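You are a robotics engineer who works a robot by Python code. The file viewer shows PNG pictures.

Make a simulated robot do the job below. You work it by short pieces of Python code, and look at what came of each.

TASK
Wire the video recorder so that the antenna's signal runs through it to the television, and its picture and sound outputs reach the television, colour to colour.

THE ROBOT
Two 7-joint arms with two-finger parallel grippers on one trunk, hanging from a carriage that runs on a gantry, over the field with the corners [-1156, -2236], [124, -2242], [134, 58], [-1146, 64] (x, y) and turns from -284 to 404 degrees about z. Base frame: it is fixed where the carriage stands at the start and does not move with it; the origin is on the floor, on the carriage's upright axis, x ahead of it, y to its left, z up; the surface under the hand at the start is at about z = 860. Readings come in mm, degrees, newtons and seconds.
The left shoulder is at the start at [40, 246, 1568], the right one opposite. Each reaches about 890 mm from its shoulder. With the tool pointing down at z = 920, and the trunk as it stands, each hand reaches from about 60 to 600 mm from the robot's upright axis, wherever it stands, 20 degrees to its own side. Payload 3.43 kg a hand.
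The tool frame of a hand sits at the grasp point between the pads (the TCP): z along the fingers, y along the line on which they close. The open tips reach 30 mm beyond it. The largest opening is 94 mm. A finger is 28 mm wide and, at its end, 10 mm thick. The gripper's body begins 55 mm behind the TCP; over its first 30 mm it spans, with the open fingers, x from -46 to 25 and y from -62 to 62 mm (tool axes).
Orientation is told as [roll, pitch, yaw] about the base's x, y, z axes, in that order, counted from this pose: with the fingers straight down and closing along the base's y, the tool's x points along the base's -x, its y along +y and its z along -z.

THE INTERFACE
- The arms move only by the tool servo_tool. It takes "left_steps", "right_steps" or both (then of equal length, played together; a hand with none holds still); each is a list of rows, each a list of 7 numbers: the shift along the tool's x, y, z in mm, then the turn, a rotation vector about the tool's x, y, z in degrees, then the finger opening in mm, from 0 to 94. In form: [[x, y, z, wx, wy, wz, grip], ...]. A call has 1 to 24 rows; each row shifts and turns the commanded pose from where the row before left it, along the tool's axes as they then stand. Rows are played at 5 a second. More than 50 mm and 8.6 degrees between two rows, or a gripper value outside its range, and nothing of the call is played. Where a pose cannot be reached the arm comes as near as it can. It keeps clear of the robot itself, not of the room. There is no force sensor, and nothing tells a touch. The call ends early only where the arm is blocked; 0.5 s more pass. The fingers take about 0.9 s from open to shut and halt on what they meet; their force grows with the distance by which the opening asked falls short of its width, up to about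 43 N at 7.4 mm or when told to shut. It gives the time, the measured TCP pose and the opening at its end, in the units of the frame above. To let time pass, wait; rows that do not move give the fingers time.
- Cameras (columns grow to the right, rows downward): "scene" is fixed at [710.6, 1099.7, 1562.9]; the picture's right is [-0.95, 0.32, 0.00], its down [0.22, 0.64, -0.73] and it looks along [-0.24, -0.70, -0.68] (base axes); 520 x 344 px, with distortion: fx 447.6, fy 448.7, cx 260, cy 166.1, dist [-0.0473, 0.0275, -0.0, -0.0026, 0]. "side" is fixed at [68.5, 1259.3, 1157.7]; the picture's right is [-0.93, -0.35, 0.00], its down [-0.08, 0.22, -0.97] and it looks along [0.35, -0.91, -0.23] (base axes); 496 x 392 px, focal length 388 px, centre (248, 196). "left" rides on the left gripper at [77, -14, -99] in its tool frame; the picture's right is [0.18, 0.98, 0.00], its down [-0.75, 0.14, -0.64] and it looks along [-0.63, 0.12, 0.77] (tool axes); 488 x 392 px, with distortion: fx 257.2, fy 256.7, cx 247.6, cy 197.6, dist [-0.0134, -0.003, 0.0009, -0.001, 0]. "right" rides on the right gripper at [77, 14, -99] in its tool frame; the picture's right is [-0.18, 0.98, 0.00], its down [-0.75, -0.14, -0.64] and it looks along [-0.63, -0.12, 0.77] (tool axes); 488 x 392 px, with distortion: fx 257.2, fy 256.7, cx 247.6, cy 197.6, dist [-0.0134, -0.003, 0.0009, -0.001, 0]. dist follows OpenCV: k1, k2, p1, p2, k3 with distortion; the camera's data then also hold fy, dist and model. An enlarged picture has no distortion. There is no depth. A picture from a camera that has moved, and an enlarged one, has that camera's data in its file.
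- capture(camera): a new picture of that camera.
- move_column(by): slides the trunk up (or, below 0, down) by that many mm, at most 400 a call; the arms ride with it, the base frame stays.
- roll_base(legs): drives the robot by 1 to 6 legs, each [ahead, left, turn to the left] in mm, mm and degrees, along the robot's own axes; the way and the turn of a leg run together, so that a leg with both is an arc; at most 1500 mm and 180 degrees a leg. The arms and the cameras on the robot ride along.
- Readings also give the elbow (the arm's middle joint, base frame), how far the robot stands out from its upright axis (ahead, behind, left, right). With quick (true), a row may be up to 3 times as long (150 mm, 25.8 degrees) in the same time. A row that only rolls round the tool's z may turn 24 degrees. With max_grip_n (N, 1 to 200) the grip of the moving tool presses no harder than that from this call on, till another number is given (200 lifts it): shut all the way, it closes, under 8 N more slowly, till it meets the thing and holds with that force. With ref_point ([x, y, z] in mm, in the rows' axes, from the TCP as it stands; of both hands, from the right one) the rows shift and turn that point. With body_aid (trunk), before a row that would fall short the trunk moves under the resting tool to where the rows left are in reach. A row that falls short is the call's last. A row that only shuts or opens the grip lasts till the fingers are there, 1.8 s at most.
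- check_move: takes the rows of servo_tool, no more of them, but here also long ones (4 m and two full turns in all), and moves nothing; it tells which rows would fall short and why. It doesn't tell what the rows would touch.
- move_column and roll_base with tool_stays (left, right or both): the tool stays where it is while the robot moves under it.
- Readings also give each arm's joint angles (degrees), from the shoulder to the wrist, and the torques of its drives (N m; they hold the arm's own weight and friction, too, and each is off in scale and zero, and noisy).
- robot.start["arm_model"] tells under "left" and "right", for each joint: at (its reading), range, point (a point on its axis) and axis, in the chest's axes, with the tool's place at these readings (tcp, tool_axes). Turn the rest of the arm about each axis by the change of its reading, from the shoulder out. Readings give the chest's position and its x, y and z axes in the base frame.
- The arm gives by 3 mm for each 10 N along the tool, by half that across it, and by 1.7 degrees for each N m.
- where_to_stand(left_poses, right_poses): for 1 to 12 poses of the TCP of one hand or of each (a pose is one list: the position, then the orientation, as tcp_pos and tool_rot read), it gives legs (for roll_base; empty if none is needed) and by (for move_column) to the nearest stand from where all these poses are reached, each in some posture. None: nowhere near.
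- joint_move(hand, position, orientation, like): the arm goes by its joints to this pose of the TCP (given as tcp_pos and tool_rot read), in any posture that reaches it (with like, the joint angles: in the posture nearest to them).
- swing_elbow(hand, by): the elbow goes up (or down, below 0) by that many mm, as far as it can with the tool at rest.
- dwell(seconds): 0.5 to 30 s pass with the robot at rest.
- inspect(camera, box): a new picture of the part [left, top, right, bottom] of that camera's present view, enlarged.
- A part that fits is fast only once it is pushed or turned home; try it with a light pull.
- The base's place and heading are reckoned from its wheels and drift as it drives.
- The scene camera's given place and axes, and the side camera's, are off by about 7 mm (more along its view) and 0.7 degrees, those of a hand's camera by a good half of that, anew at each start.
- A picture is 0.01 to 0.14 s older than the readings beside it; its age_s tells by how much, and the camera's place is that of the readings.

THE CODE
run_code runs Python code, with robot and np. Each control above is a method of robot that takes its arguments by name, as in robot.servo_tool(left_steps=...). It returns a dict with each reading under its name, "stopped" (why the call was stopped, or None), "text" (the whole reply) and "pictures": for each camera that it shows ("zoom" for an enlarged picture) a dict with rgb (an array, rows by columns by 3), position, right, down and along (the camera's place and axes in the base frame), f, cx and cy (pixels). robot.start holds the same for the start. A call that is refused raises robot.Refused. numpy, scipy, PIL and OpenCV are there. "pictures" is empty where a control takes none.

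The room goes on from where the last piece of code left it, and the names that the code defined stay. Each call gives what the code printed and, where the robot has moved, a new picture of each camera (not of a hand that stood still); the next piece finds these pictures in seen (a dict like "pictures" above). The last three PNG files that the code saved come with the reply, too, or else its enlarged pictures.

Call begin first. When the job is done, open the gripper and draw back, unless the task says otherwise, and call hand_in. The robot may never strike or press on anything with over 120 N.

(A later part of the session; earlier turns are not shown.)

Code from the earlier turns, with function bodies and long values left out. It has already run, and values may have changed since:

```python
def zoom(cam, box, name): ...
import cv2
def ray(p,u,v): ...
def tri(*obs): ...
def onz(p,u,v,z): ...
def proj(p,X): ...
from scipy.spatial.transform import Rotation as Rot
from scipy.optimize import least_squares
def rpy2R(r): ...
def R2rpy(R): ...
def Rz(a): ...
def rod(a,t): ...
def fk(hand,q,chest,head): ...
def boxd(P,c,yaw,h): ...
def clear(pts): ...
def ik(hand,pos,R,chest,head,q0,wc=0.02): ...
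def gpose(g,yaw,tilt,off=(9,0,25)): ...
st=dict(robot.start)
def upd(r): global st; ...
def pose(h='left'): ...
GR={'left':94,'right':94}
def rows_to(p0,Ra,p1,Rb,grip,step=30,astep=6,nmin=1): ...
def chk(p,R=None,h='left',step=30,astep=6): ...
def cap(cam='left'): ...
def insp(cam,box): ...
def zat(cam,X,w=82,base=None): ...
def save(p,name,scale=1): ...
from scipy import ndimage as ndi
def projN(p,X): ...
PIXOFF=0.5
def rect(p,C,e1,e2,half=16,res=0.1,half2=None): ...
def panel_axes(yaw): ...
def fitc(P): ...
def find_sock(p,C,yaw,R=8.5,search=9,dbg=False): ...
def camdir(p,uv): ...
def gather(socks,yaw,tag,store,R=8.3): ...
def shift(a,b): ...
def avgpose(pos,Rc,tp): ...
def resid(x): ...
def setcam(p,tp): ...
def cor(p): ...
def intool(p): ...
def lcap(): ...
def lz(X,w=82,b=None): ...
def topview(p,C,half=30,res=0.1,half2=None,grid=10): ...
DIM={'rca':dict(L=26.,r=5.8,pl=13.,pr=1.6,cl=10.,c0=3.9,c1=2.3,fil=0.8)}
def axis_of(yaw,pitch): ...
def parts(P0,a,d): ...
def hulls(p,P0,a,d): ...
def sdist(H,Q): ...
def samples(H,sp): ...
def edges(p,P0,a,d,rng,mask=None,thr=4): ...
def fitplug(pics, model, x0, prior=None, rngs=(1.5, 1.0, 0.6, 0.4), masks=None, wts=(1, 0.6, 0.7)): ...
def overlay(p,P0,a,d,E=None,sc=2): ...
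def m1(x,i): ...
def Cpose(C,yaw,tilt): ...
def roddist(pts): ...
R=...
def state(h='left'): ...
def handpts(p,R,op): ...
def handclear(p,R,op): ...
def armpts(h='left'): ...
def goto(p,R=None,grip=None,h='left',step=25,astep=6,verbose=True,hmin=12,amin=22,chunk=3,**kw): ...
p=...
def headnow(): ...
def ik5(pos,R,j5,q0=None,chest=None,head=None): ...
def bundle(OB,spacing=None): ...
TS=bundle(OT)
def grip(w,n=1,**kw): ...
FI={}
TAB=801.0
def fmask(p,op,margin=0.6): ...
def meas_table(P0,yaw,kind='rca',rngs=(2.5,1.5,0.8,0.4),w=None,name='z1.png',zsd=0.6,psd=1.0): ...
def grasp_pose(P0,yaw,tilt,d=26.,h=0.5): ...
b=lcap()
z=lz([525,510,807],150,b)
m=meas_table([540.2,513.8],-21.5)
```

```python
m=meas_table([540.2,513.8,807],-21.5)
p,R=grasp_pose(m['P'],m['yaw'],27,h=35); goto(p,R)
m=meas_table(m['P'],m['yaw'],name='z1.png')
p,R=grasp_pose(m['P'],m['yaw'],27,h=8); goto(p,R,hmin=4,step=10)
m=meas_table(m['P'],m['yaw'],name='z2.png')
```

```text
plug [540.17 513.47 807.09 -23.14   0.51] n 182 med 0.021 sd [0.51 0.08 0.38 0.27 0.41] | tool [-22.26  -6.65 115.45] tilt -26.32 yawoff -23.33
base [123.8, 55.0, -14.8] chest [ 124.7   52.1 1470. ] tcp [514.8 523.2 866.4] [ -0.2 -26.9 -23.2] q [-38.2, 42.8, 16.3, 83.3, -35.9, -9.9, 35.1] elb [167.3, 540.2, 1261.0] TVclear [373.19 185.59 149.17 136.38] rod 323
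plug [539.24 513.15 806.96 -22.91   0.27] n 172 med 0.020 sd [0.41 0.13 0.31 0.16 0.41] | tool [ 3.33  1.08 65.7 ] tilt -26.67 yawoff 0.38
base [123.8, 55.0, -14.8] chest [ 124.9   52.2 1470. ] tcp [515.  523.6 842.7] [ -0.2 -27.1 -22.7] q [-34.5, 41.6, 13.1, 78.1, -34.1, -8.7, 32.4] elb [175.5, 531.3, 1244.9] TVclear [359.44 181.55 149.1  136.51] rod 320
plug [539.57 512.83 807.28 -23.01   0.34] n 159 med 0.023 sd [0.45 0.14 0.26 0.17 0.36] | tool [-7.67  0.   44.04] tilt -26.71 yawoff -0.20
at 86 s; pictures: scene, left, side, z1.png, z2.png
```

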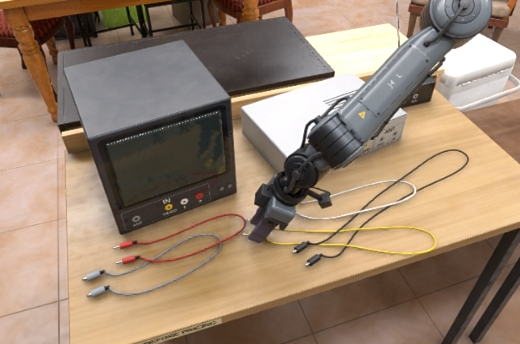

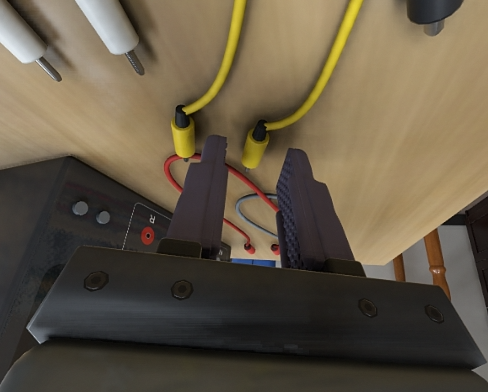

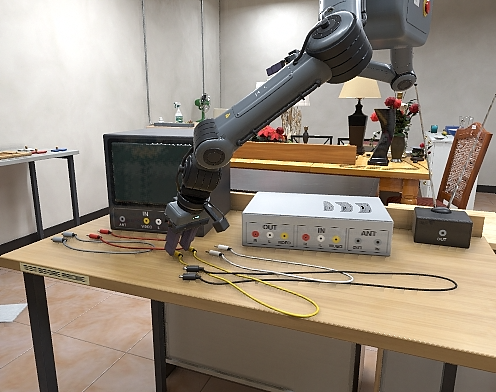

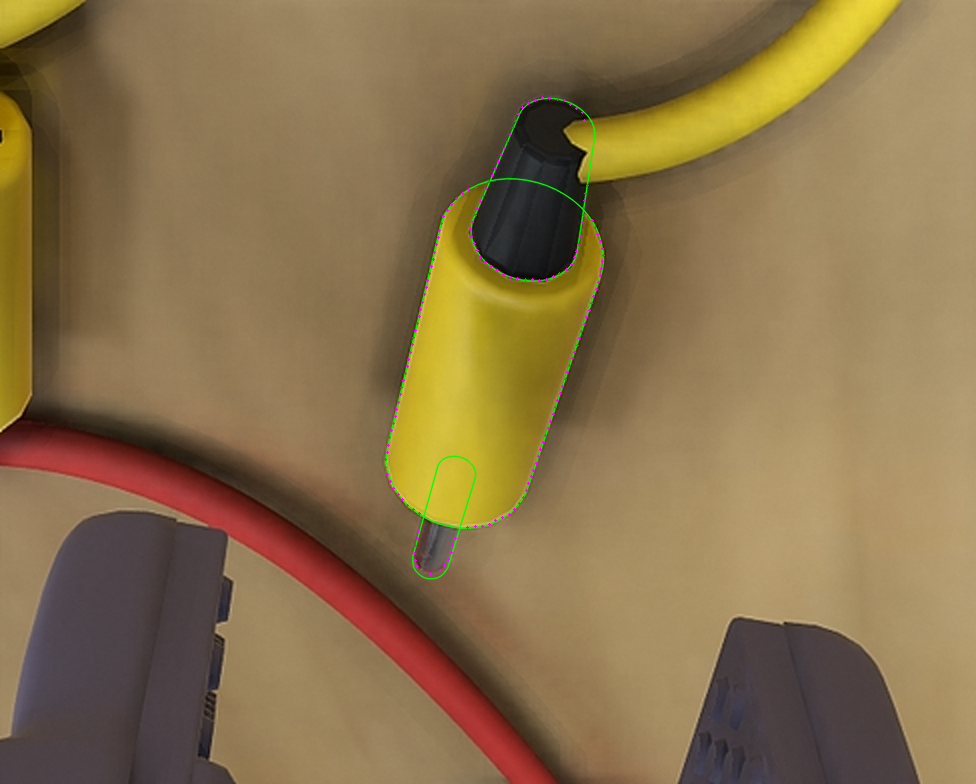

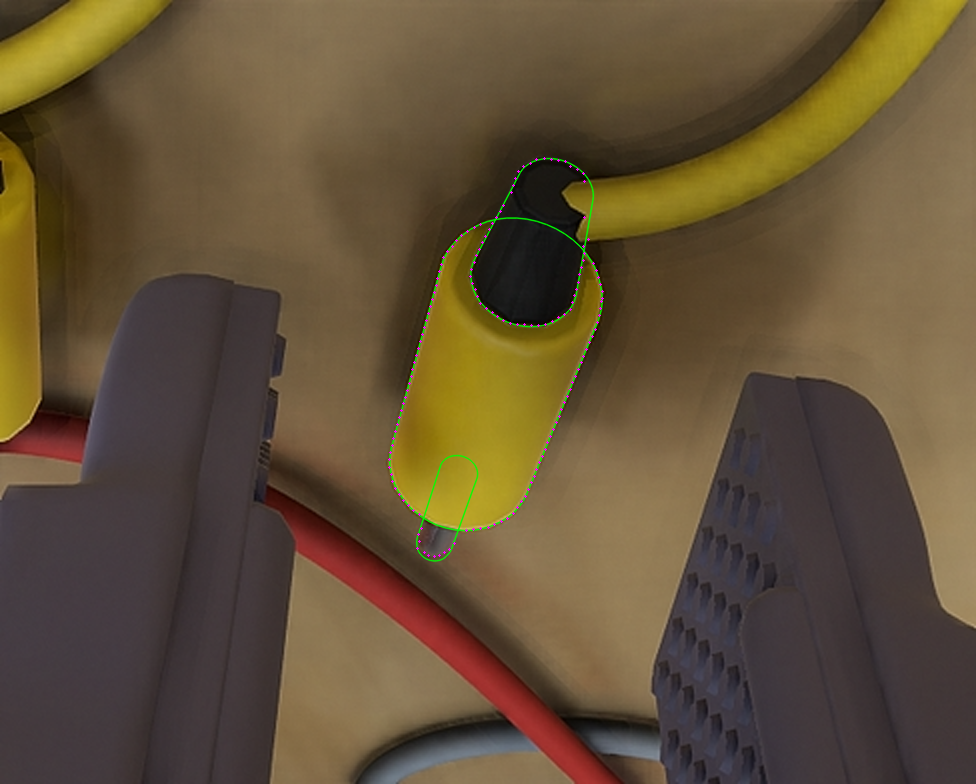

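```python
def rel(dt,rv=(0,0,0),step=3.,hold=0,**kw):
    dt=np.array(dt,float); rv=np.array(rv,float); n=int(max(1,np.ceil(np.linalg.norm(dt)/step),np.ceil(np.linalg.norm(rv)/2)))
    rows=[[float(x) for x in np.r_[dt/n,rv/n,GR['left']]]]*n+[[0,0,0,0,0,0,GR['left']]]*hold
    r=upd(robot.servo_tool(left_steps=rows,**kw))
    if r.get('stopped') or 'out of reach' in r['text']: raise RuntimeError(r['text'])
    return r
def fu(tilt):
    t=np.radians(tilt); return np.array([-np.cos(t),0,np.sin(t)]),np.array([-np.sin(t),0,-np.cos(t)])
def target_t(tilt,d,h,kind='rca'):
    f,u=fu(tilt); return np.array([14,0,30.])+d*f+(DIM[kind]['r']+0.05-h)*u
tg=target_t(27,26,0.3); print(tg)
rel(m['Pt']-tg)
m=meas_table(m['P'],m['yaw'],rngs=(1.5,0.8,0.4),name='z1.png'); print(st['left_joint torques'])
zs0=zat('side',m['P'],60); save(zs0,'z3.png',2)
```

```text
[-11.74   0.    36.75]
plug [538.89 513.04 807.84 -22.96   0.43] n 154 med 0.028 sd [0.47 0.15 0.25 0.17 0.35] | tool [-11.99   0.07  37.6 ] tilt -26.64 yawoff -0.30
[0.17, 12.23, 7.16, 4.59, 0.5, 0.34, -0.08]
at 87 s; pictures: scene, left, side, z1.png, z3.png
```

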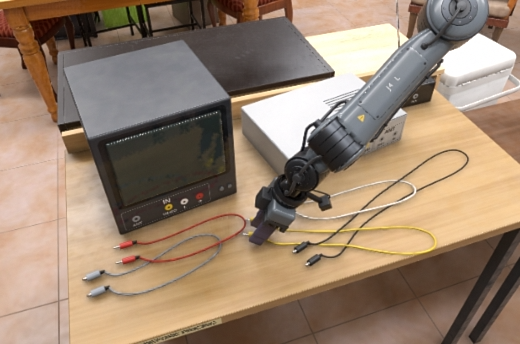

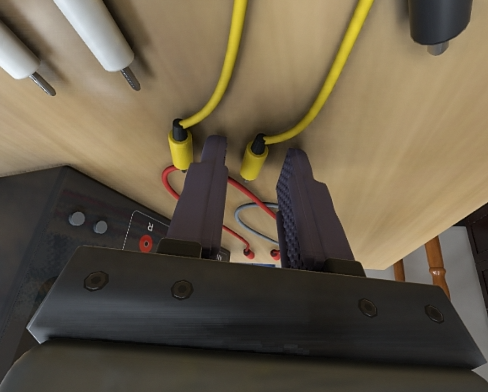

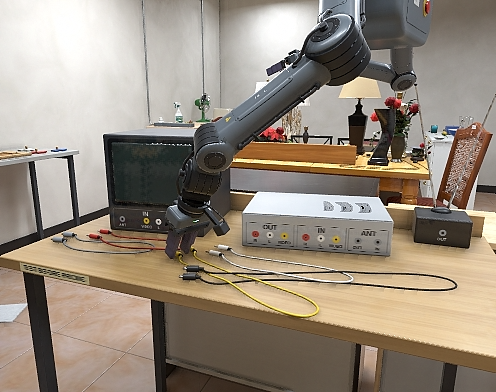

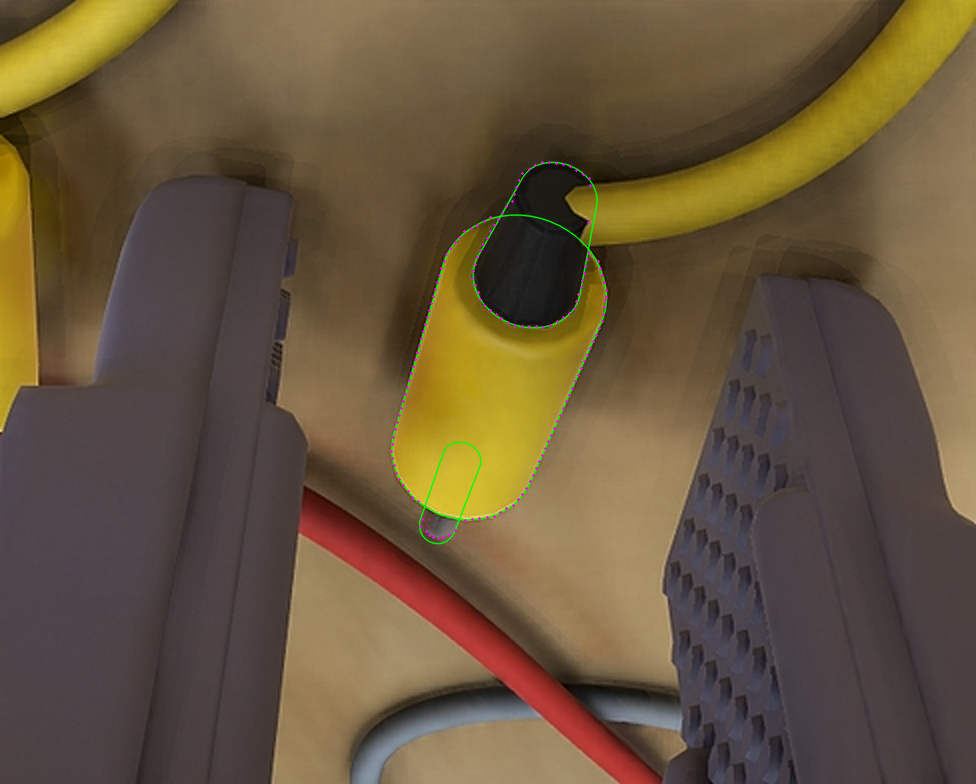

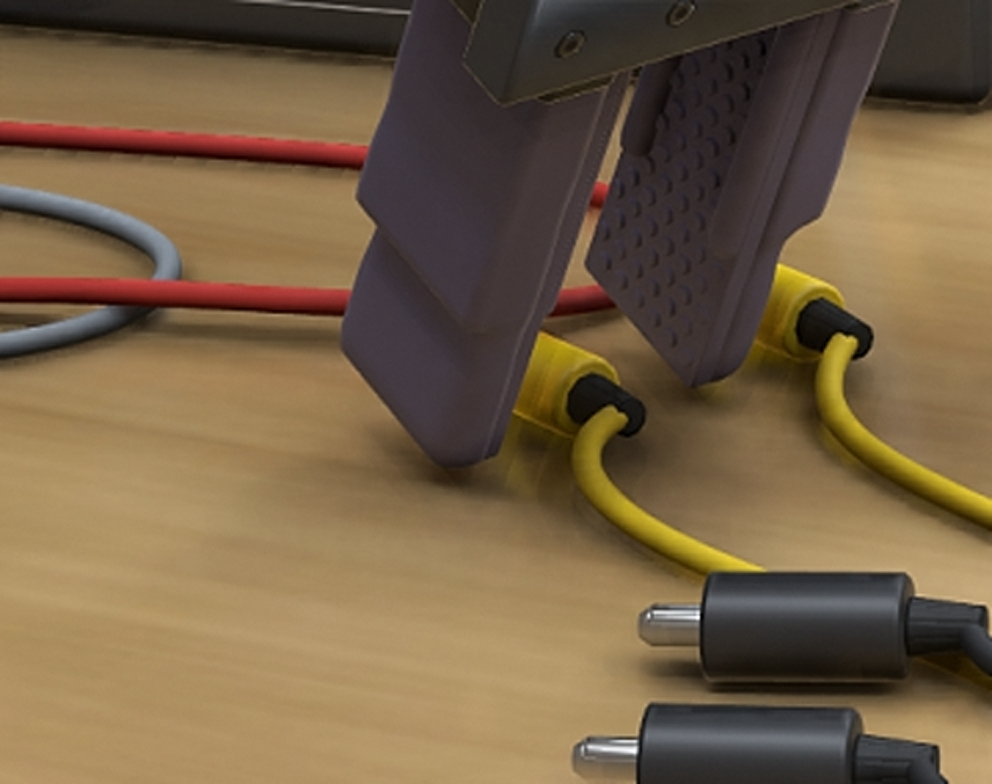

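```python
f_t,u_t=fu(27)
rel(-0.7*u_t)
m=meas_table(m['P'],m['yaw'],rngs=(1.2,0.6,0.4),name=None); print(st['left_joint torques'])
def meas_hand(Pt,at,kind='rca',name='z1.png',rngs=(1.2,0.6,0.35),sdp=(1,0.5,1),sda=(3,0.7)):
    d=DIM[kind]; b=intool(cap()); u,v=proj(b,Pt-11*at); z=intool(insp('left',[u-41,v-33,u+41,v+33]))
    t0=np.degrees(np.arctan2(at[2],-at[0]))
    ax=lambda t,y: np.array([-np.cos(np.radians(t))*np.cos(np.radians(y)),np.sin(np.radians(y)),np.sin(np.radians(t))*np.cos(np.radians(y))])
    mm=lambda x,i:(x[:3],ax(x[3],x[4]),d); x0=np.r_[Pt[0],0,Pt[2],t0,0]
    x,info=fitplug([z],mm,x0,prior=lambda x:(x-x0)/np.r_[sdp,sda],rngs=rngs,masks=[fmask(z,st['left_opening'],0.4)],wts=(1,0.1,0.7))
    a=ax(x[3],x[4]); tip=x[:3]+d['pl']*a
    print('in hand',x,'n',info['n'],'med %.3f'%info['med'],'sd',info['sd'],'tip',tip,'open',st['left_opening'])
    if name: save(overlay(z,*mm(x,0),info['Es'][0]),name)
    return dict(Pt=x[:3],at=a,tip=tip,tilt=x[3],pic=z,kind=kind)
grip(22); grip(15); print(grip(0,2))
H=meas_hand(m['Pt'],m['at'],name='z1.png')
rel(25*u_t,step=8)
H=meas_hand(m['Pt'],m['at'],name='z2.png')
zs0=zat('side',m['P']+[0,0,25],60); save(zs0,'z3.png',2)
```

```text
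plug [538.5  513.79 806.35 -22.98   0.21] n 152 med 0.023 sd [0.48 0.15 0.25 0.18 0.36] | tool [-12.    -0.08  36.05] tilt -26.84 yawoff -0.27
[0.14, 12.26, 6.65, 4.33, 0.56, 0.41, -0.07]
10.5
in hand [-12.1   -0.11  36.44  27.33  -0.11] n 65 med 0.043 sd [0.53 0.22 0.66 0.66 0.41] tip [-24.36  -0.13  42.78] open 10.5
in hand [-11.97  -0.14  36.26  27.3   -0.09] n 65 med 0.034 sd [0.53 0.2  0.65 0.64 0.38] tip [-24.23  -0.16  42.59] open 10.5
at 91 s; pictures: scene, left, side, z1.png, z2.png, z3.png
```

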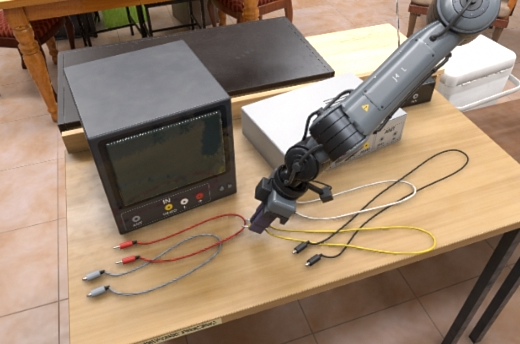

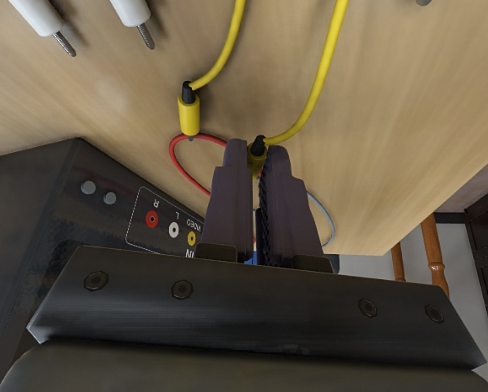

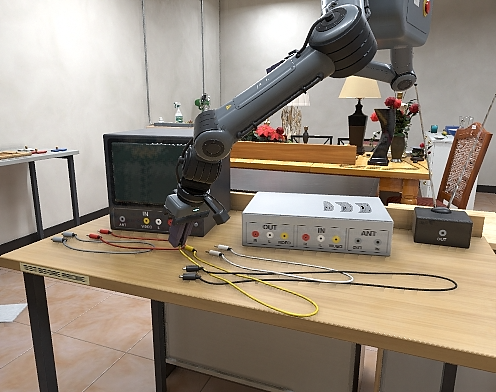

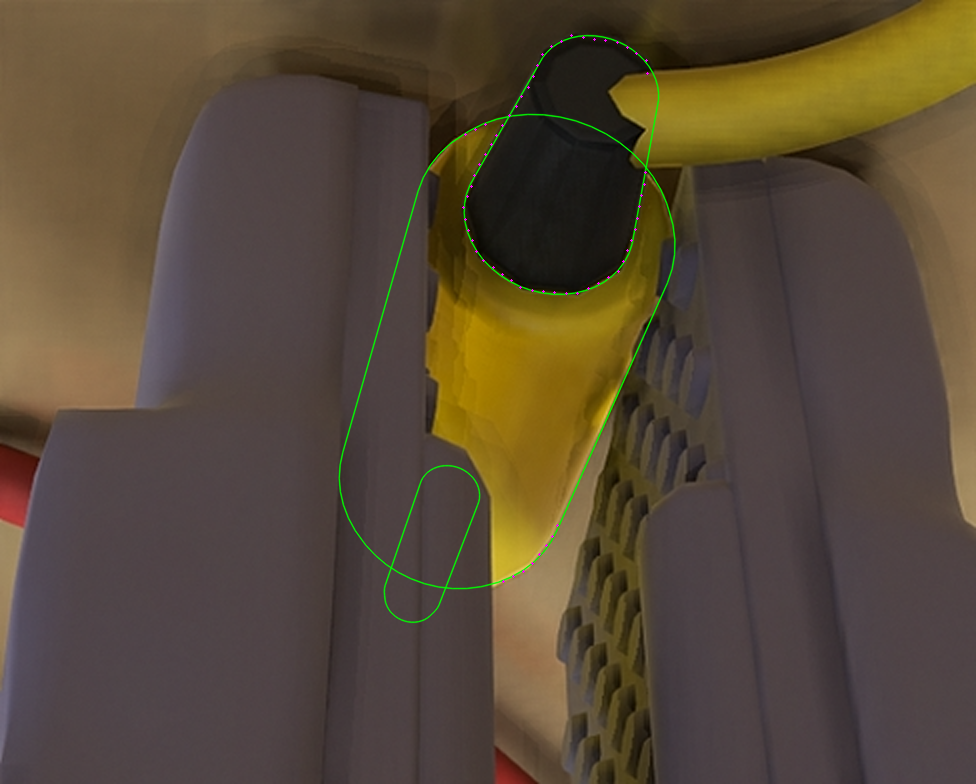

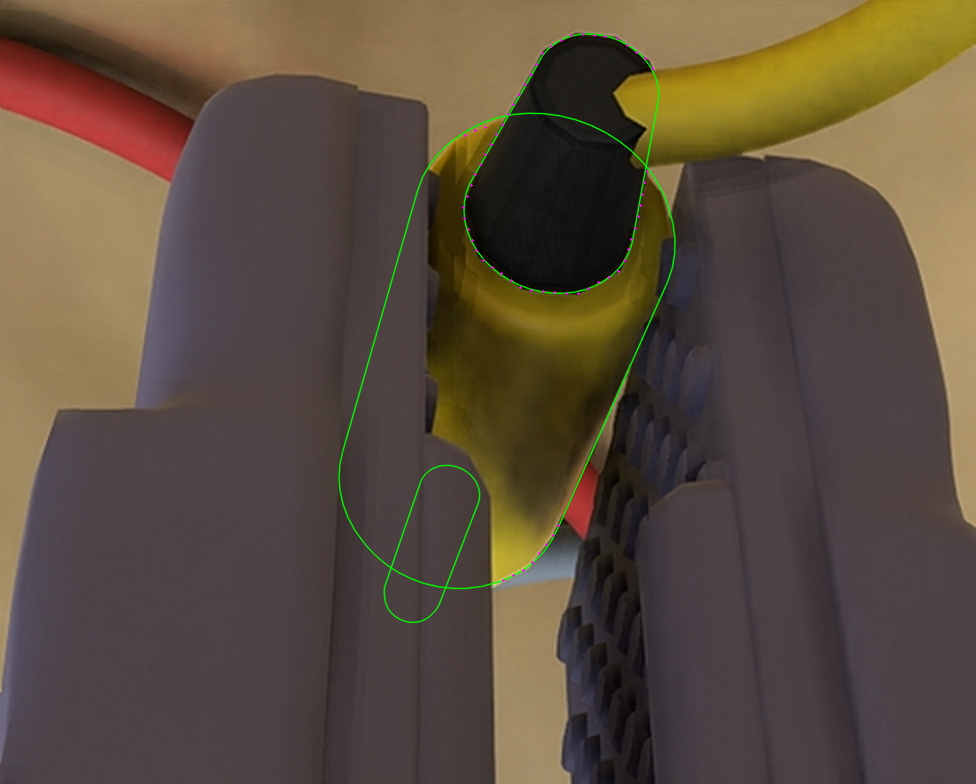

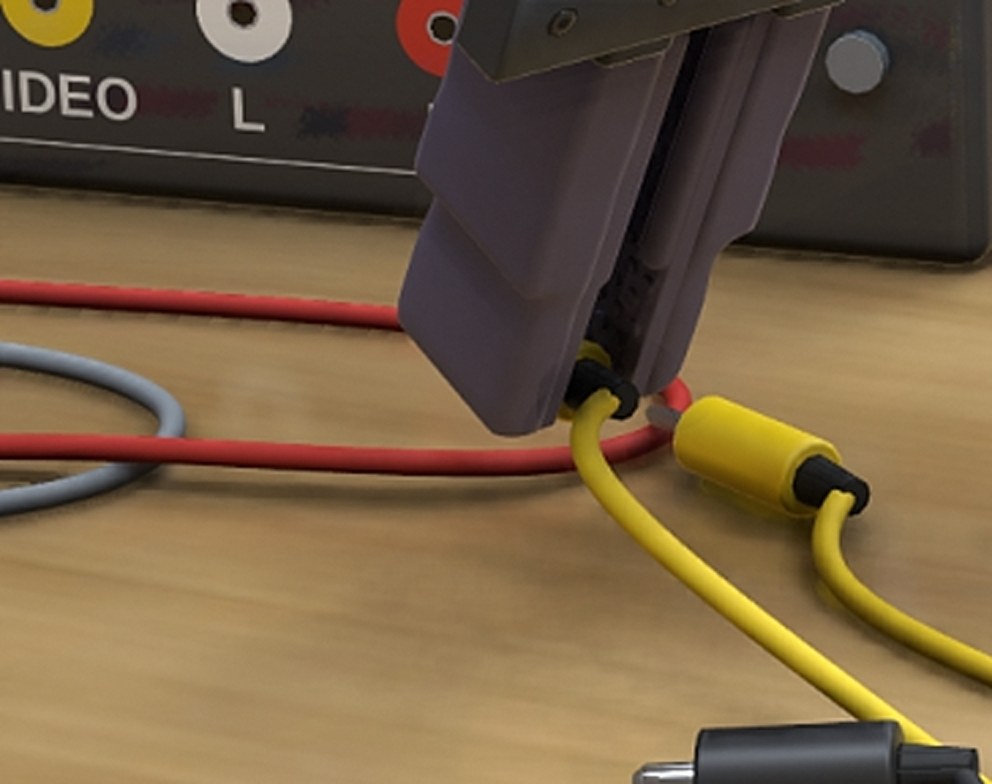

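```python
RR={'oR':8.58,'oL':8.525,'oV':8.565,'iR':8.57,'iL':8.53,'iV':8.575,'aO':8.565,'aI':8.565,'tA':8.56,'tV':8.56,'tL':8.56,'tR':8.56,'an':8.56}
PLUGGED={}
def plugmask(p,P0,a,kind,margin=0.8):
    m=np.zeros(p['rgb'].shape[:2],np.uint8)
    for Hh in hulls(p,P0,a,DIM[kind]): cv2.fillConvexPoly(m,np.round(Hh).astype(np.int32),1)
    k=int(margin*p['f']/150)*2+1
    return cv2.dilate(m,np.ones((k,k),np.uint8))>0
def meas_panel(socks,yaw,H=None,off0=None,search=4.,name=None,verbose=True):
    f,e1,e2=panel_axes(yaw); b=lcap(); pp,R=b['tool']; off0=np.zeros(3) if off0 is None else off0
    items=[]; th=np.linspace(0,2*np.pi,120,endpoint=False); U=np.cos(th)[:,None]*e1+np.sin(th)[:,None]*e2
    for n,S in socks.items():
        S=S+off0
        if (S-b['position'])@b['along']<60 or np.linalg.norm(S-pp)>190: continue
        u,v=proj(b,S)
        if not(30<u<458 and 25<v<232): continue
        z=lz(S,82,b); mk=fmask(z,st['left_opening'],0.9)
        if H is not None: mk|=plugmask(z,pp+R@H['Pt'],R@H['at'],H['kind'])
        for n2,k2 in PLUGGED.items():
            if n2 in socks: mk|=plugmask(z,socks[n2]+off0,f,k2,1.2)
        uv=projN(z,S+RR[n]*U).astype(int); vis=~mk[np.clip(uv[:,1],0,391),np.clip(uv[:,0],0,487)]
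        if vis.mean()<0.15: continue
        z['I']=cv2.GaussianBlur(z['rgb'].astype(np.float32),(0,0),1.0); items.append((n,S,z,mk))
    def samp(z,X):
        uv=projN(z,X)-PIXOFF
        return np.stack([ndi.map_coordinates(z['I'][...,c],[uv[...,1],uv[...,0]],order=1,mode='nearest') for c in range(3)],-1)
    def ismask(z,mk,X):
        uv=projN(z,X).astype(int); return mk[np.clip(uv[...,1],0,391),np.clip(uv[...,0],0,487)]|(uv[...,0]<2)|(uv[...,1]<2)|(uv[...,0]>485)|(uv[...,1]>389)
    g=np.arange(-search,search+.01,0.4); G=(g[:,None,None]*e1+g[None,:,None]*e2); sc=np.zeros(G.shape[:2])
    for n,S,z,mk in items:
        X=S+G[:,:,None,:]+RR[n]*U[::3]; dd=np.linalg.norm(samp(z,X-0.6*U[::3])-samp(z,X+0.6*U[::3]),axis=-1)
        sc+=(np.minimum(dd,25)*~ismask(z,mk,X)).sum(-1)
    i,j=np.unravel_index(sc.argmax(),sc.shape); x=np.r_[G[i,j],0,0]
    ctr=np.mean([S for n,S,z,mk in items],0)
    def geo(x,S):
        Q=Rot.from_rotvec(np.radians(x[3]*np.array([0,0,1.])+x[4]*f)).as_matrix(); return ctr+x[:3]+Q@(S-ctr),Q
    for rng in (1.2,0.6,0.4):
        rays=[]
        for n,S,z,mk in items:
            C,Q=geo(x,S); Uq=U@Q.T; t=np.arange(-rng-0.1,rng+0.11,0.04); X=C+(RR[n]+t)[None,:,None]*Uq[:,None,:]
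            V=samp(z,X); Gd=np.linalg.norm(V[:,4:]-V[:,:-4],axis=2); tt=t[2:-2]; jj=Gd.argmax(1); gm=Gd.max(1)
            w=np.maximum(Gd-0.6*gm[:,None],0)*(np.abs(tt[None]-tt[jj][:,None])<0.25)+1e-9; off=(w*tt).sum(1)/w.sum(1)
            ok=~ismask(z,mk,X).any(1)&(gm>2.5)&(jj>0)&(jj<len(tt)-1)
            Xe=C+(RR[n]+off)[:,None]*Uq; rays.append((n,S,Xe[ok]-b['position']))
        def fr(x):
            out=[]
            for n,S,Dr in rays:
                C,Q=geo(x,S); nn=Q@f; X=b['position']+Dr*(((C-b['position'])@nn)/(Dr@nn))[:,None]
                out.append((np.linalg.norm(X-C,axis=1)-RR[n])/0.07)
            out=np.concatenate(out); s_=max(1,rng*2.5); out=np.sign(out)*np.sqrt(s_*s_*np.log1p((out/s_)**2))*0.5
            return np.r_[out,(x[:3]-0)/np.array([6,6,1.5 if search<6 else 3]),x[3]/0.2,x[4]/0.15]
        s=least_squares(lambda dx:fr(x+dx-1),np.ones(5),diff_step=1e-3); x=x+s.x-1
    sd=np.sqrt(np.diag(np.linalg.inv(s.jac.T@s.jac)))
    W={n:geo(x,S+off0)[0] for n,S in socks.items()}; Q=geo(x,ctr)[1]
    if verbose: print(' panel off',off0+x[:3],'rot',x[3:],'sd',sd[:3],{n:len(Dr) for n,S,Dr in rays},'med %.3f'%(np.median(np.abs(s.fun[:-5]))*0.14))
    if name:
        ims=[]
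        for (n,S,z,mk),(_,_,Dr) in zip(items,rays):
            im=z['rgb'].copy()
            for q in projN(z,b['position']+Dr): cv2.circle(im,(int(q[0]),int(q[1])),1,(255,0,255),-1)
            cv2.drawMarker(im,tuple(int(v) for v in projN(z,W[n])),(0,255,0),cv2.MARKER_CROSS,12); ims.append(im[60:330,110:380])
        save(np.hstack(ims),name)
    return dict(T={n:R.T@(X-pp) for n,X in W.items()},W=W,f=R.T@Q@f,e1=R.T@Q@e1,up=-R.T@Q@e2,off=off0+x[:3],b=b)
def gap(mp,n,H):
    v=mp['T'][n]-H['tip']; o=np.array([v@mp['f'],v@mp['e1'],v@mp['up']])
    ang=np.degrees([H['at']@mp['e1'],H['at']@mp['up']])
    print(' %s: socket from tip: ahead %.2f side %.2f up %.2f | axis off side %.2f up %.2f deg'%(n,*o,*ang)); return o,ang
def front_pose(S,yaw,H,dist,up=0.,side=0.):
    f,e1,e2=panel_axes(yaw); R=rpy2R([0,-H['tilt'],yaw]); return S-dist*f+side*e1-up*e2-R@H['tip'],R
TVY=-81.96
H['tip']=np.array([-24.28,-0.14,42.5]); H['tilt']=27.1
r=upd(robot.move_column(by=-45,tool_stays='left')); state()
goto([560,530,900],rpy2R([0,-27,-45]),step=20)
goto(*front_pose(TS['tV'],TVY,H,60,up=20),step=20)
goto(*front_pose(TS['tV'],TVY,H,25),step=15)
mp=meas_panel(TS,TVY,H,name='z1.png'); gap(mp,'tV',H)
H2=meas_hand(H['Pt'],H['at'],name='z2.png')
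```

```text
base [123.8, 55.0, -14.8] chest [ 125.3   52.5 1426.3] tcp [513.5 525.  859.7] [ -0.2 -27.1 -22.6] q [-43.9, 44.3, 21.6, 90.5, -38.0, -11.5, 40.1] elb [156.4, 553.7, 1236.0] TVclear [365.81 187.55 150.64 138.04] rod 301
base [123.8, 55.0, -14.8] chest [ 125.2   52.6 1426.2] tcp [560.3 531.2 900.6] [  0.  -27.  -45.2] q [-37.8, 58.1, 17.4, 83.9, -48.3, 1.2, 30.3] elb [223.4, 582.8, 1271.0] TVclear [346.98 195.11 162.74 148.49] rod 315
base [123.9, 55.0, -14.8] chest [ 124.7   52.6 1423.4] tcp [674.4 506.1 882.5] [ -0.1 -27.  -81.8] q [40.6, 51.4, -50.2, 21.3, -71.8, 17.7, -20.1] elb [452.5, 477.4, 1264.1] TVclear [169.45 145.06 138.07 119.06] rod 313
base [123.8, 55.0, -14.8] chest [ 125.4   52.  1423.4] tcp [679.8 470.7 863.1] [  0.2 -27.1 -82.2] q [35.8, 50.4, -45.1, 28.8, -68.3, 13.5, -15.4] elb [440.8, 478.1, 1248.5] TVclear [160.94 117.13 102.26  83.06] rod 313
 panel off [0.13 0.02 0.02] rot [-0.04  0.03] sd [0.02 0.05 0.02] {'tA': 120, 'tL': 120, 'tR': 120} med 0.021
 tV: socket from tip: ahead 24.50 side -0.64 up -0.22 | axis off side 0.22 up -0.09 deg
in hand [-12.05  -0.    36.26  27.02   0.3 ] n 64 med 0.035 sd [0.54 0.22 0.65 0.64 0.42] tip [-24.35   0.07  42.53] open 10.5
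at 98 s; pictures: scene, right, left, side, z1.png, z2.png
```

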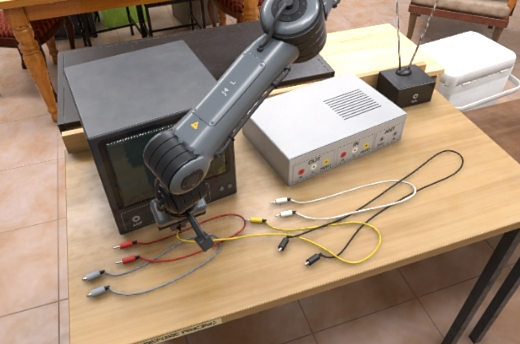

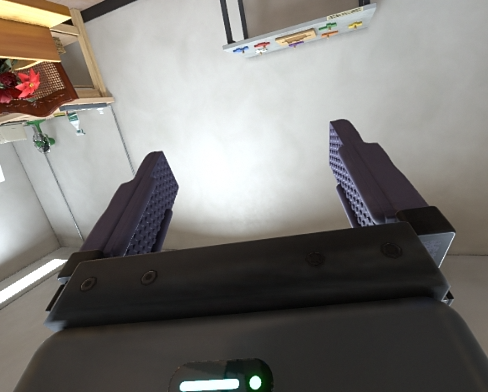

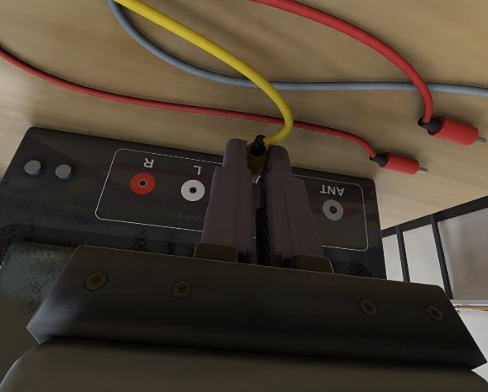

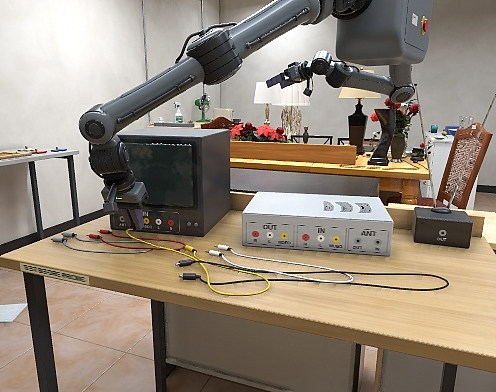

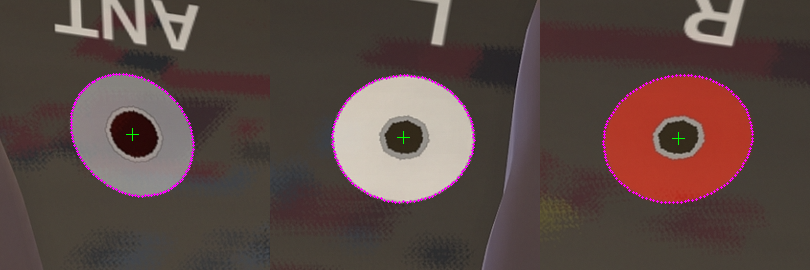

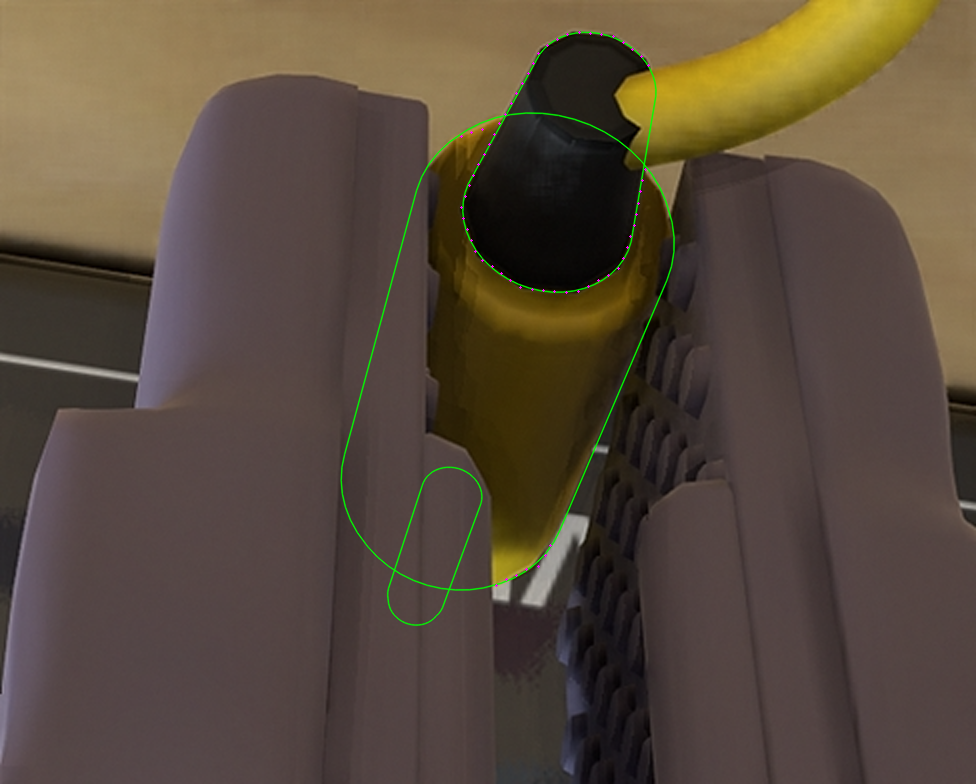

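```python
H['tip'][1]=-0.04
def step_to(mp,n,H,ahead,step=4.,lateral=True):
    v=mp['T'][n]-ahead*mp['f']-H['tip']
    if not lateral: v=(v@mp['f'])*mp['f']
    rel(v,step=step,hold=1)
for ah in (6,2.5,2.5):
    step_to(mp,'tV',H,ah); mp=meas_panel(TS,TVY,H); gap(mp,'tV',H); print(st['left_joint torques'])
step_to(mp,'tV',H,-3,step=1.5); mp=meas_panel(TS,TVY,H); gap(mp,'tV',H); print(st['left_joint torques'])
H2=meas_hand(H['Pt'],H['at'],name='z2.png')
zs0=zat('side',TS['tV']+[0,0,8],60); save(zs0,'z3.png',2)
```

```text
panel off [-0.2  -0.06  0.16] rot [ 0.15 -0.04] sd [0.02 0.04 0.02] {'tA': 120, 'tL': 120, 'tR': 120} med 0.016
 tV: socket from tip: ahead 5.49 side 0.39 up 0.50 | axis off side 0.31 up -0.15 deg
[12.43, 14.65, 5.67, 2.49, -0.22, 0.31, -0.02]
 panel off [-0.52  0.63 -0.64] rot [0.16 0.01] sd [0.02 0.04 0.02] {'tA': 120, 'tL': 120, 'tR': 120} med 0.016
 tV: socket from tip: ahead 2.35 side -0.68 up -0.11 | axis off side 0.36 up -0.18 deg
[12.82, 14.61, 6.07, 2.1, -0.18, 0.49, -0.13]
 panel off [-0.46 -0.42  0.09] rot [0.2  0.01] sd [0.02 0.04 0.02] {'tA': 120, 'tL': 120, 'tR': 120} med 0.018
 tV: socket from tip: ahead 1.99 side 0.93 up -0.55 | axis off side 0.32 up -0.10 deg
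[13.02, 14.04, 5.45, 2.06, -0.27, 0.34, -0.05]
 panel off [-0.26  0.12  0.17] rot [0.16 0.03] sd [0.02 0.04 0.02] {'tA': 120, 'tL': 120, 'tR': 120} med 0.016
 tV: socket from tip: ahead -0.07 side 0.03 up -0.46 | axis off side 0.29 up -0.23 deg
[13.61, 12.6, 5.55, 3.07, -0.34, 0.77, -0.04]
in hand [-12.11  -0.07  36.26  26.91   0.18] n 66 med 0.033 sd [0.5  0.21 0.64 0.6  0.38] tip [-24.42  -0.02  42.51] open 10.5
at 101 s; pictures: scene, left, side, z2.png, z3.png
```

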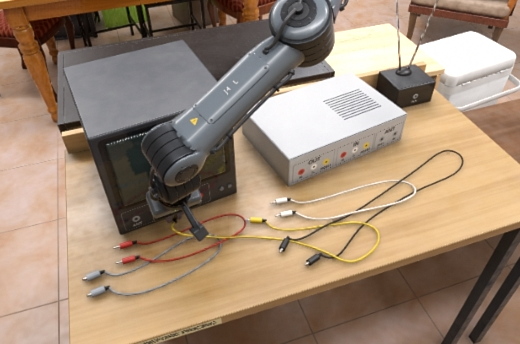

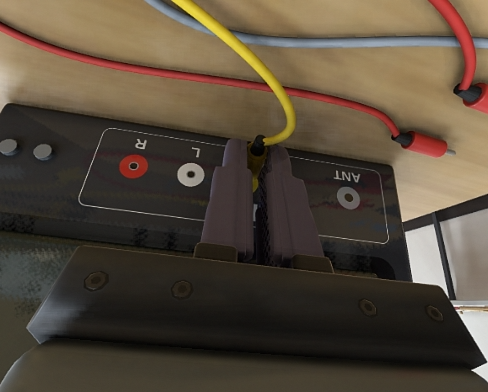

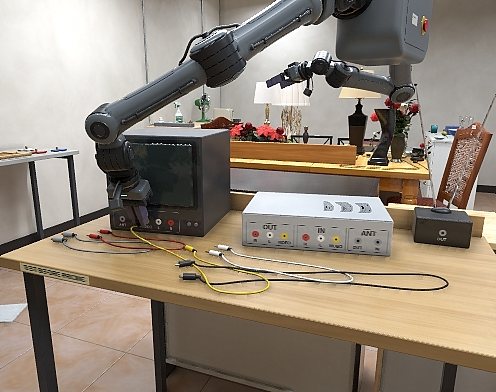

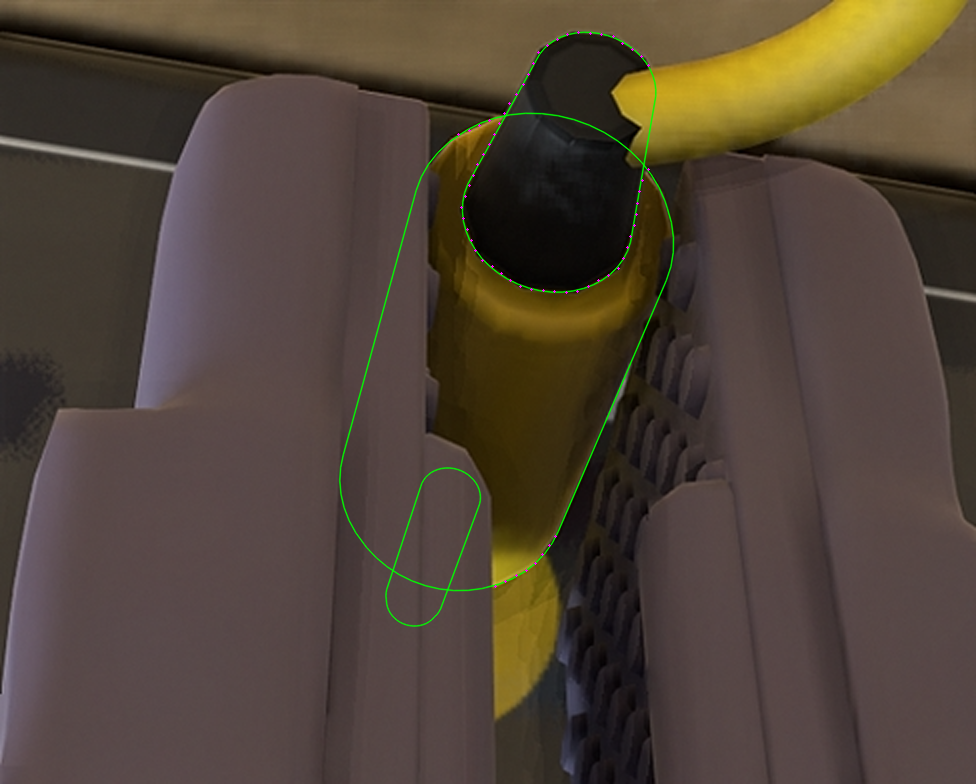

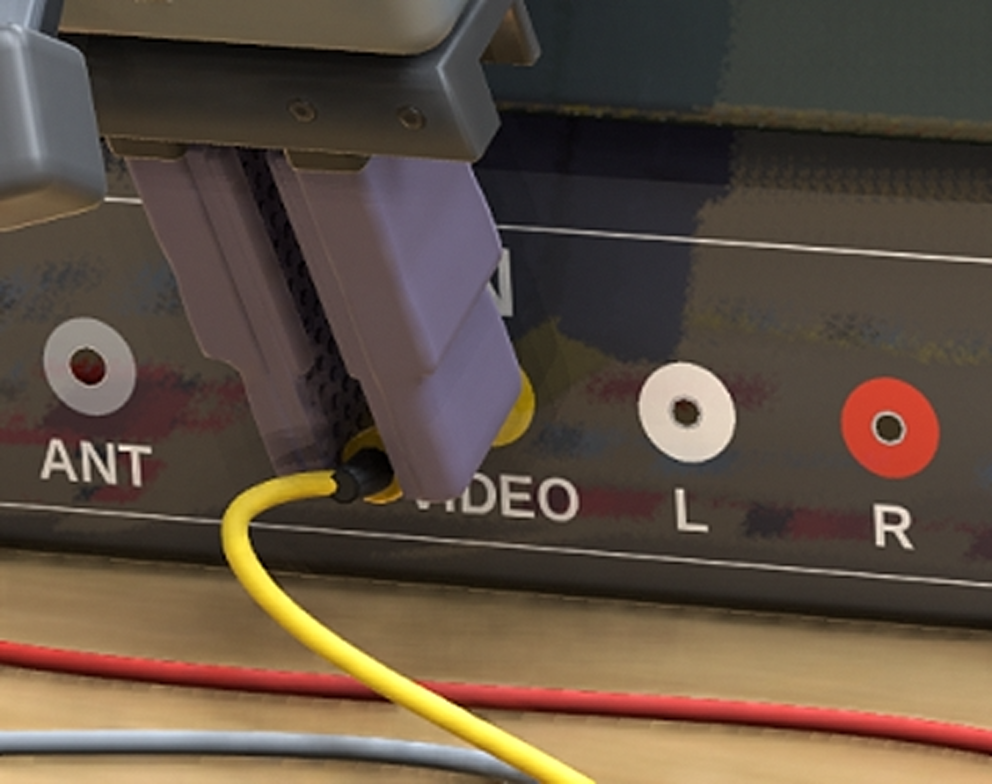

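```python
def mg(n,socks=None,yaw=None,**kw):
    global mp
    mp=meas_panel(socks or CUR[0],yaw or CUR[1],H,verbose=False,**kw); v=mp['T'][n]-H['tip']; o=np.array([v@mp['f'],v@mp['e1'],v@mp['up']])
    print('  gap',o,'ang',np.degrees([H['at']@mp['e1'],H['at']@mp['up']]),'off',mp['off'],'tq',st['left_joint torques']); return o
def mv(a=0,s=0,u=0,step=2.,hold=1):
    print('cmd',np.array([a,s,u],float)); rel(a*mp['f']+s*mp['e1']+u*mp['up'],step=step,hold=hold)
CUR=(TS,TVY)
mv(-7); mg('tV')
for k in range(3): mv(0); mg('tV')
for s,u in ((1,0),(1,0),(-1,0),(-1,0),(0,1),(0,1),(0,-1),(0,-1)): mv(0,s,u); mg('tV')
```

```text
cmd [-7.  0.  0.]
  gap [ 5.19 -0.01  0.28] ang [ 0.33 -0.09] off [-0.35  0.2  -0.04] tq [12.62, 14.44, 5.66, 2.41, -0.32, 0.5, -0.07]
cmd [0. 0. 0.]
  gap [ 5.22 -0.14  0.28] ang [ 0.29 -0.08] off [-0.3   0.24 -0.02] tq [12.88, 14.63, 5.39, 2.38, -0.22, 0.37, -0.08]
cmd [0. 0. 0.]
  gap [ 5.26 -0.14  0.29] ang [ 0.28 -0.09] off [-0.29  0.26 -0.03] tq [13.0, 14.23, 5.46, 2.04, -0.29, 0.39, -0.05]
cmd [0. 0. 0.]
  gap [ 5.23 -0.11  0.28] ang [ 0.29 -0.09] off [-0.31  0.23 -0.03] tq [13.16, 14.1, 5.11, 2.35, -0.29, 0.4, -0.08]
cmd [0. 1. 0.]
  gap [ 5.54 -1.3   0.49] ang [ 0.37 -0.08] off [ 0.07 -0.38  0.  ] tq [12.54, 14.31, 5.46, 2.06, -0.27, 0.47, -0.05]
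cmd [0. 1. 0.]
  gap [ 5.2  -3.01  0.87] ang [ 0.33 -0.06] off [-0.1  -0.26 -0.9 ] tq [13.0, 14.68, 5.66, 2.51, -0.27, 0.42, -0.07]
cmd [ 0. -1.  0.]
  gap [ 4.87 -0.88  0.08] ang [ 0.36 -0.04] off [-0.01  0.66  1.05] tq [12.4, 14.52, 5.65, 2.55, -0.28, 0.38, -0.04]
cmd [ 0. -1.  0.]
  gap [ 4.75  0.29 -0.07] ang [ 0.31 -0.02] off [-0.24  0.37  0.37] tq [13.07, 13.62, 5.29, 2.16, -0.34, 0.31, -0.03]
cmd [0. 0. 1.]
  gap [ 4.51  0.08 -0.91] ang [ 0.38 -0.03] off [-0.18  0.15  0.07] tq [12.81, 14.36, 5.59, 2.1, -0.4, 0.42, -0.09]
cmd [0. 0. 1.]
  gap [ 4.73 -0.22 -1.64] ang [ 0.32 -0.02] off [-0.56 -0.36 -0.39] tq [12.58, 14.4, 5.58, 2.38, -0.38, 0.41, -0.06]
cmd [ 0.  0. -1.]
  gap [ 4.79 -0.3  -0.7 ] ang [ 0.33 -0.04] off [ 0.19 -0.79  0.62] tq [13.12, 14.02, 5.54, 2.06, -0.17, 0.39, -0.05]
cmd [ 0.  0. -1.]
  gap [ 4.81 -0.06  0.28] ang [ 0.32 -0.07] off [ 0.97 -0.37  0.05] tq [13.32, 13.82, 5.53, 2.38, -0.21, 0.34, -0.06]
at 108 s; pictures: scene, left, side, 397_zoom.png, 398_zoom.png, 399_zoom.png
```

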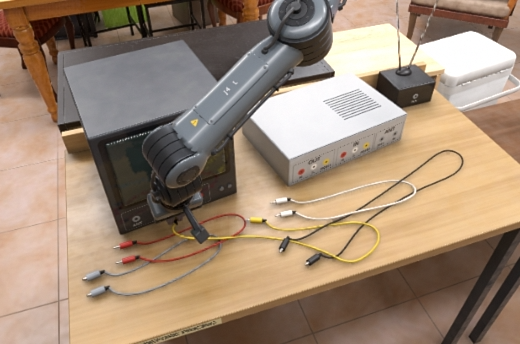

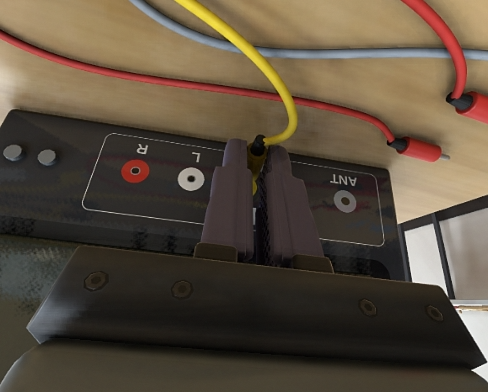

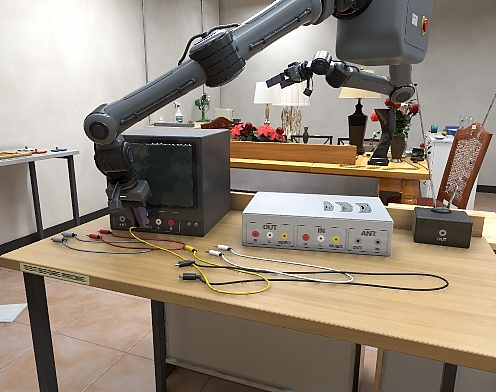

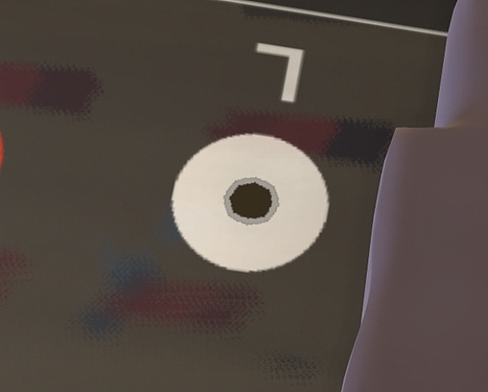

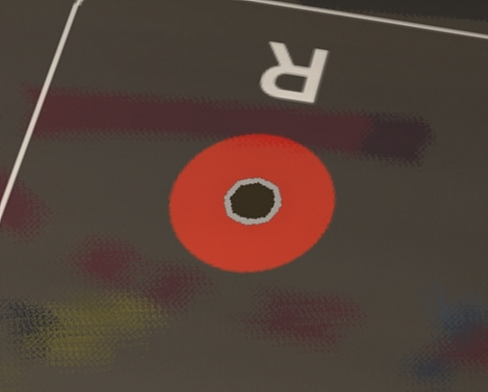

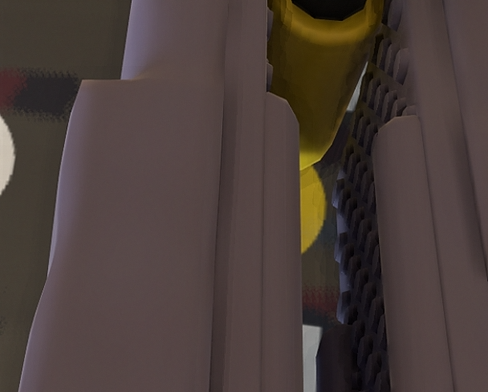

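```python
o=mg('tV'); mv(o[0]-2,0.6*o[1],0.6*o[2]); o=mg('tV')
for k in range(4):
    if np.hypot(o[1],o[2])<0.25: break
    mv(0,0.5*o[1],0.5*o[2]); o=mg('tV')
cm=o[0]
for k in range(6):
    g=0.5 if o[0]>0.5 else 0
    mv(1,g*o[1],g*o[2]); o=mg('tV'); cm-=1; print('   expected',cm)
    if o[0]-cm>2.5: break
H2=meas_hand(H['Pt'],H['at'],name='z2.png')
```

```text
gap [ 4.81 -0.06  0.28] ang [ 0.32 -0.07] off [ 0.97 -0.37  0.05] tq [13.32, 13.82, 5.53, 2.38, -0.21, 0.34, -0.06]
cmd [ 2.81 -0.04  0.17]
  gap [ 2.23 -0.23  0.47] ang [ 0.36 -0.04] off [0.25 0.12 0.08] tq [12.48, 14.51, 5.83, 2.02, -0.24, 0.46, -0.1]
cmd [ 0.   -0.11  0.24]
  gap [ 2.5  -0.04  0.33] ang [ 0.34 -0.04] off [0.28 0.03 0.09] tq [13.48, 14.15, 5.26, 2.13, -0.29, 0.39, -0.05]
cmd [ 0.   -0.02  0.17]
  gap [2.47 0.   0.3 ] ang [ 0.35 -0.04] off [0.28 0.05 0.06] tq [12.96, 13.65, 5.62, 2.23, -0.2, 0.37, -0.08]
cmd [0.   0.   0.15]
  gap [ 2.45 -0.01  0.31] ang [ 0.35 -0.04] off [0.28 0.08 0.07] tq [13.13, 14.22, 5.35, 2.39, -0.27, 0.37, -0.07]
cmd [ 0.   -0.    0.16]
  gap [ 2.31 -0.19 -0.11] ang [ 0.33 -0.04] off [ 0.3   0.44 -0.25] tq [13.63, 13.82, 5.19, 2.25, -0.17, 0.38, -0.08]
cmd [ 1.   -0.1  -0.06]
  gap [ 0.91  0.32 -0.04] ang [ 0.33 -0.04] off [-0.53 -0.09  0.  ] tq [13.37, 13.86, 5.67, 2.5, -0.24, 0.3, -0.04]
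   expected 1.3100161957475325
cmd [ 1.    0.16 -0.02]
  gap [ 0.14 -0.01 -0.56] ang [ 0.3  -0.04] off [-0.04  0.33 -0.55] tq [13.69, 13.65, 5.45, 1.91, -0.27, 0.39, -0.09]
   expected 0.3100161957475325
cmd [ 1. -0. -0.]
  gap [-1.42 -0.18 -0.68] ang [ 0.4  -0.16] off [ 0.58 -0.23 -0.39] tq [13.08, 13.67, 6.29, 3.01, 0.02, 0.55, 0.02]
   expected -0.6899838042524675
cmd [ 1. -0. -0.]
  gap [-1.75 -0.18 -0.68] ang [ 0.37 -0.28] off [ 0.66 -0.21 -0.44] tq [13.37, 13.31, 6.52, 3.22, 0.01, 0.68, 0.0]
   expected -1.6899838042524675
cmd [ 1. -0. -0.]
  gap [-1.96 -0.2  -0.68] ang [ 0.34 -0.31] off [-0.53  0.11 -0.53] tq [13.7, 13.22, 6.32, 3.54, -0.09, 0.84, -0.02]
   expected -2.6899838042524675
cmd [ 1. -0. -0.]
  gap [-2.61 -0.14 -0.62] ang [ 0.42 -0.16] off [ 0.29 -0.2  -0.42] tq [14.2, 11.94, 5.65, 3.36, 0.2, 0.84, -0.07]
   expected -3.6899838042524675
in hand [-12.29  -0.02  36.13  26.22   0.29] n 65 med 0.038 sd [0.52 0.23 0.64 0.64 0.45] tip [-24.67   0.04  42.23] open 10.5
at 115 s; pictures: scene, left, side, z2.png
```

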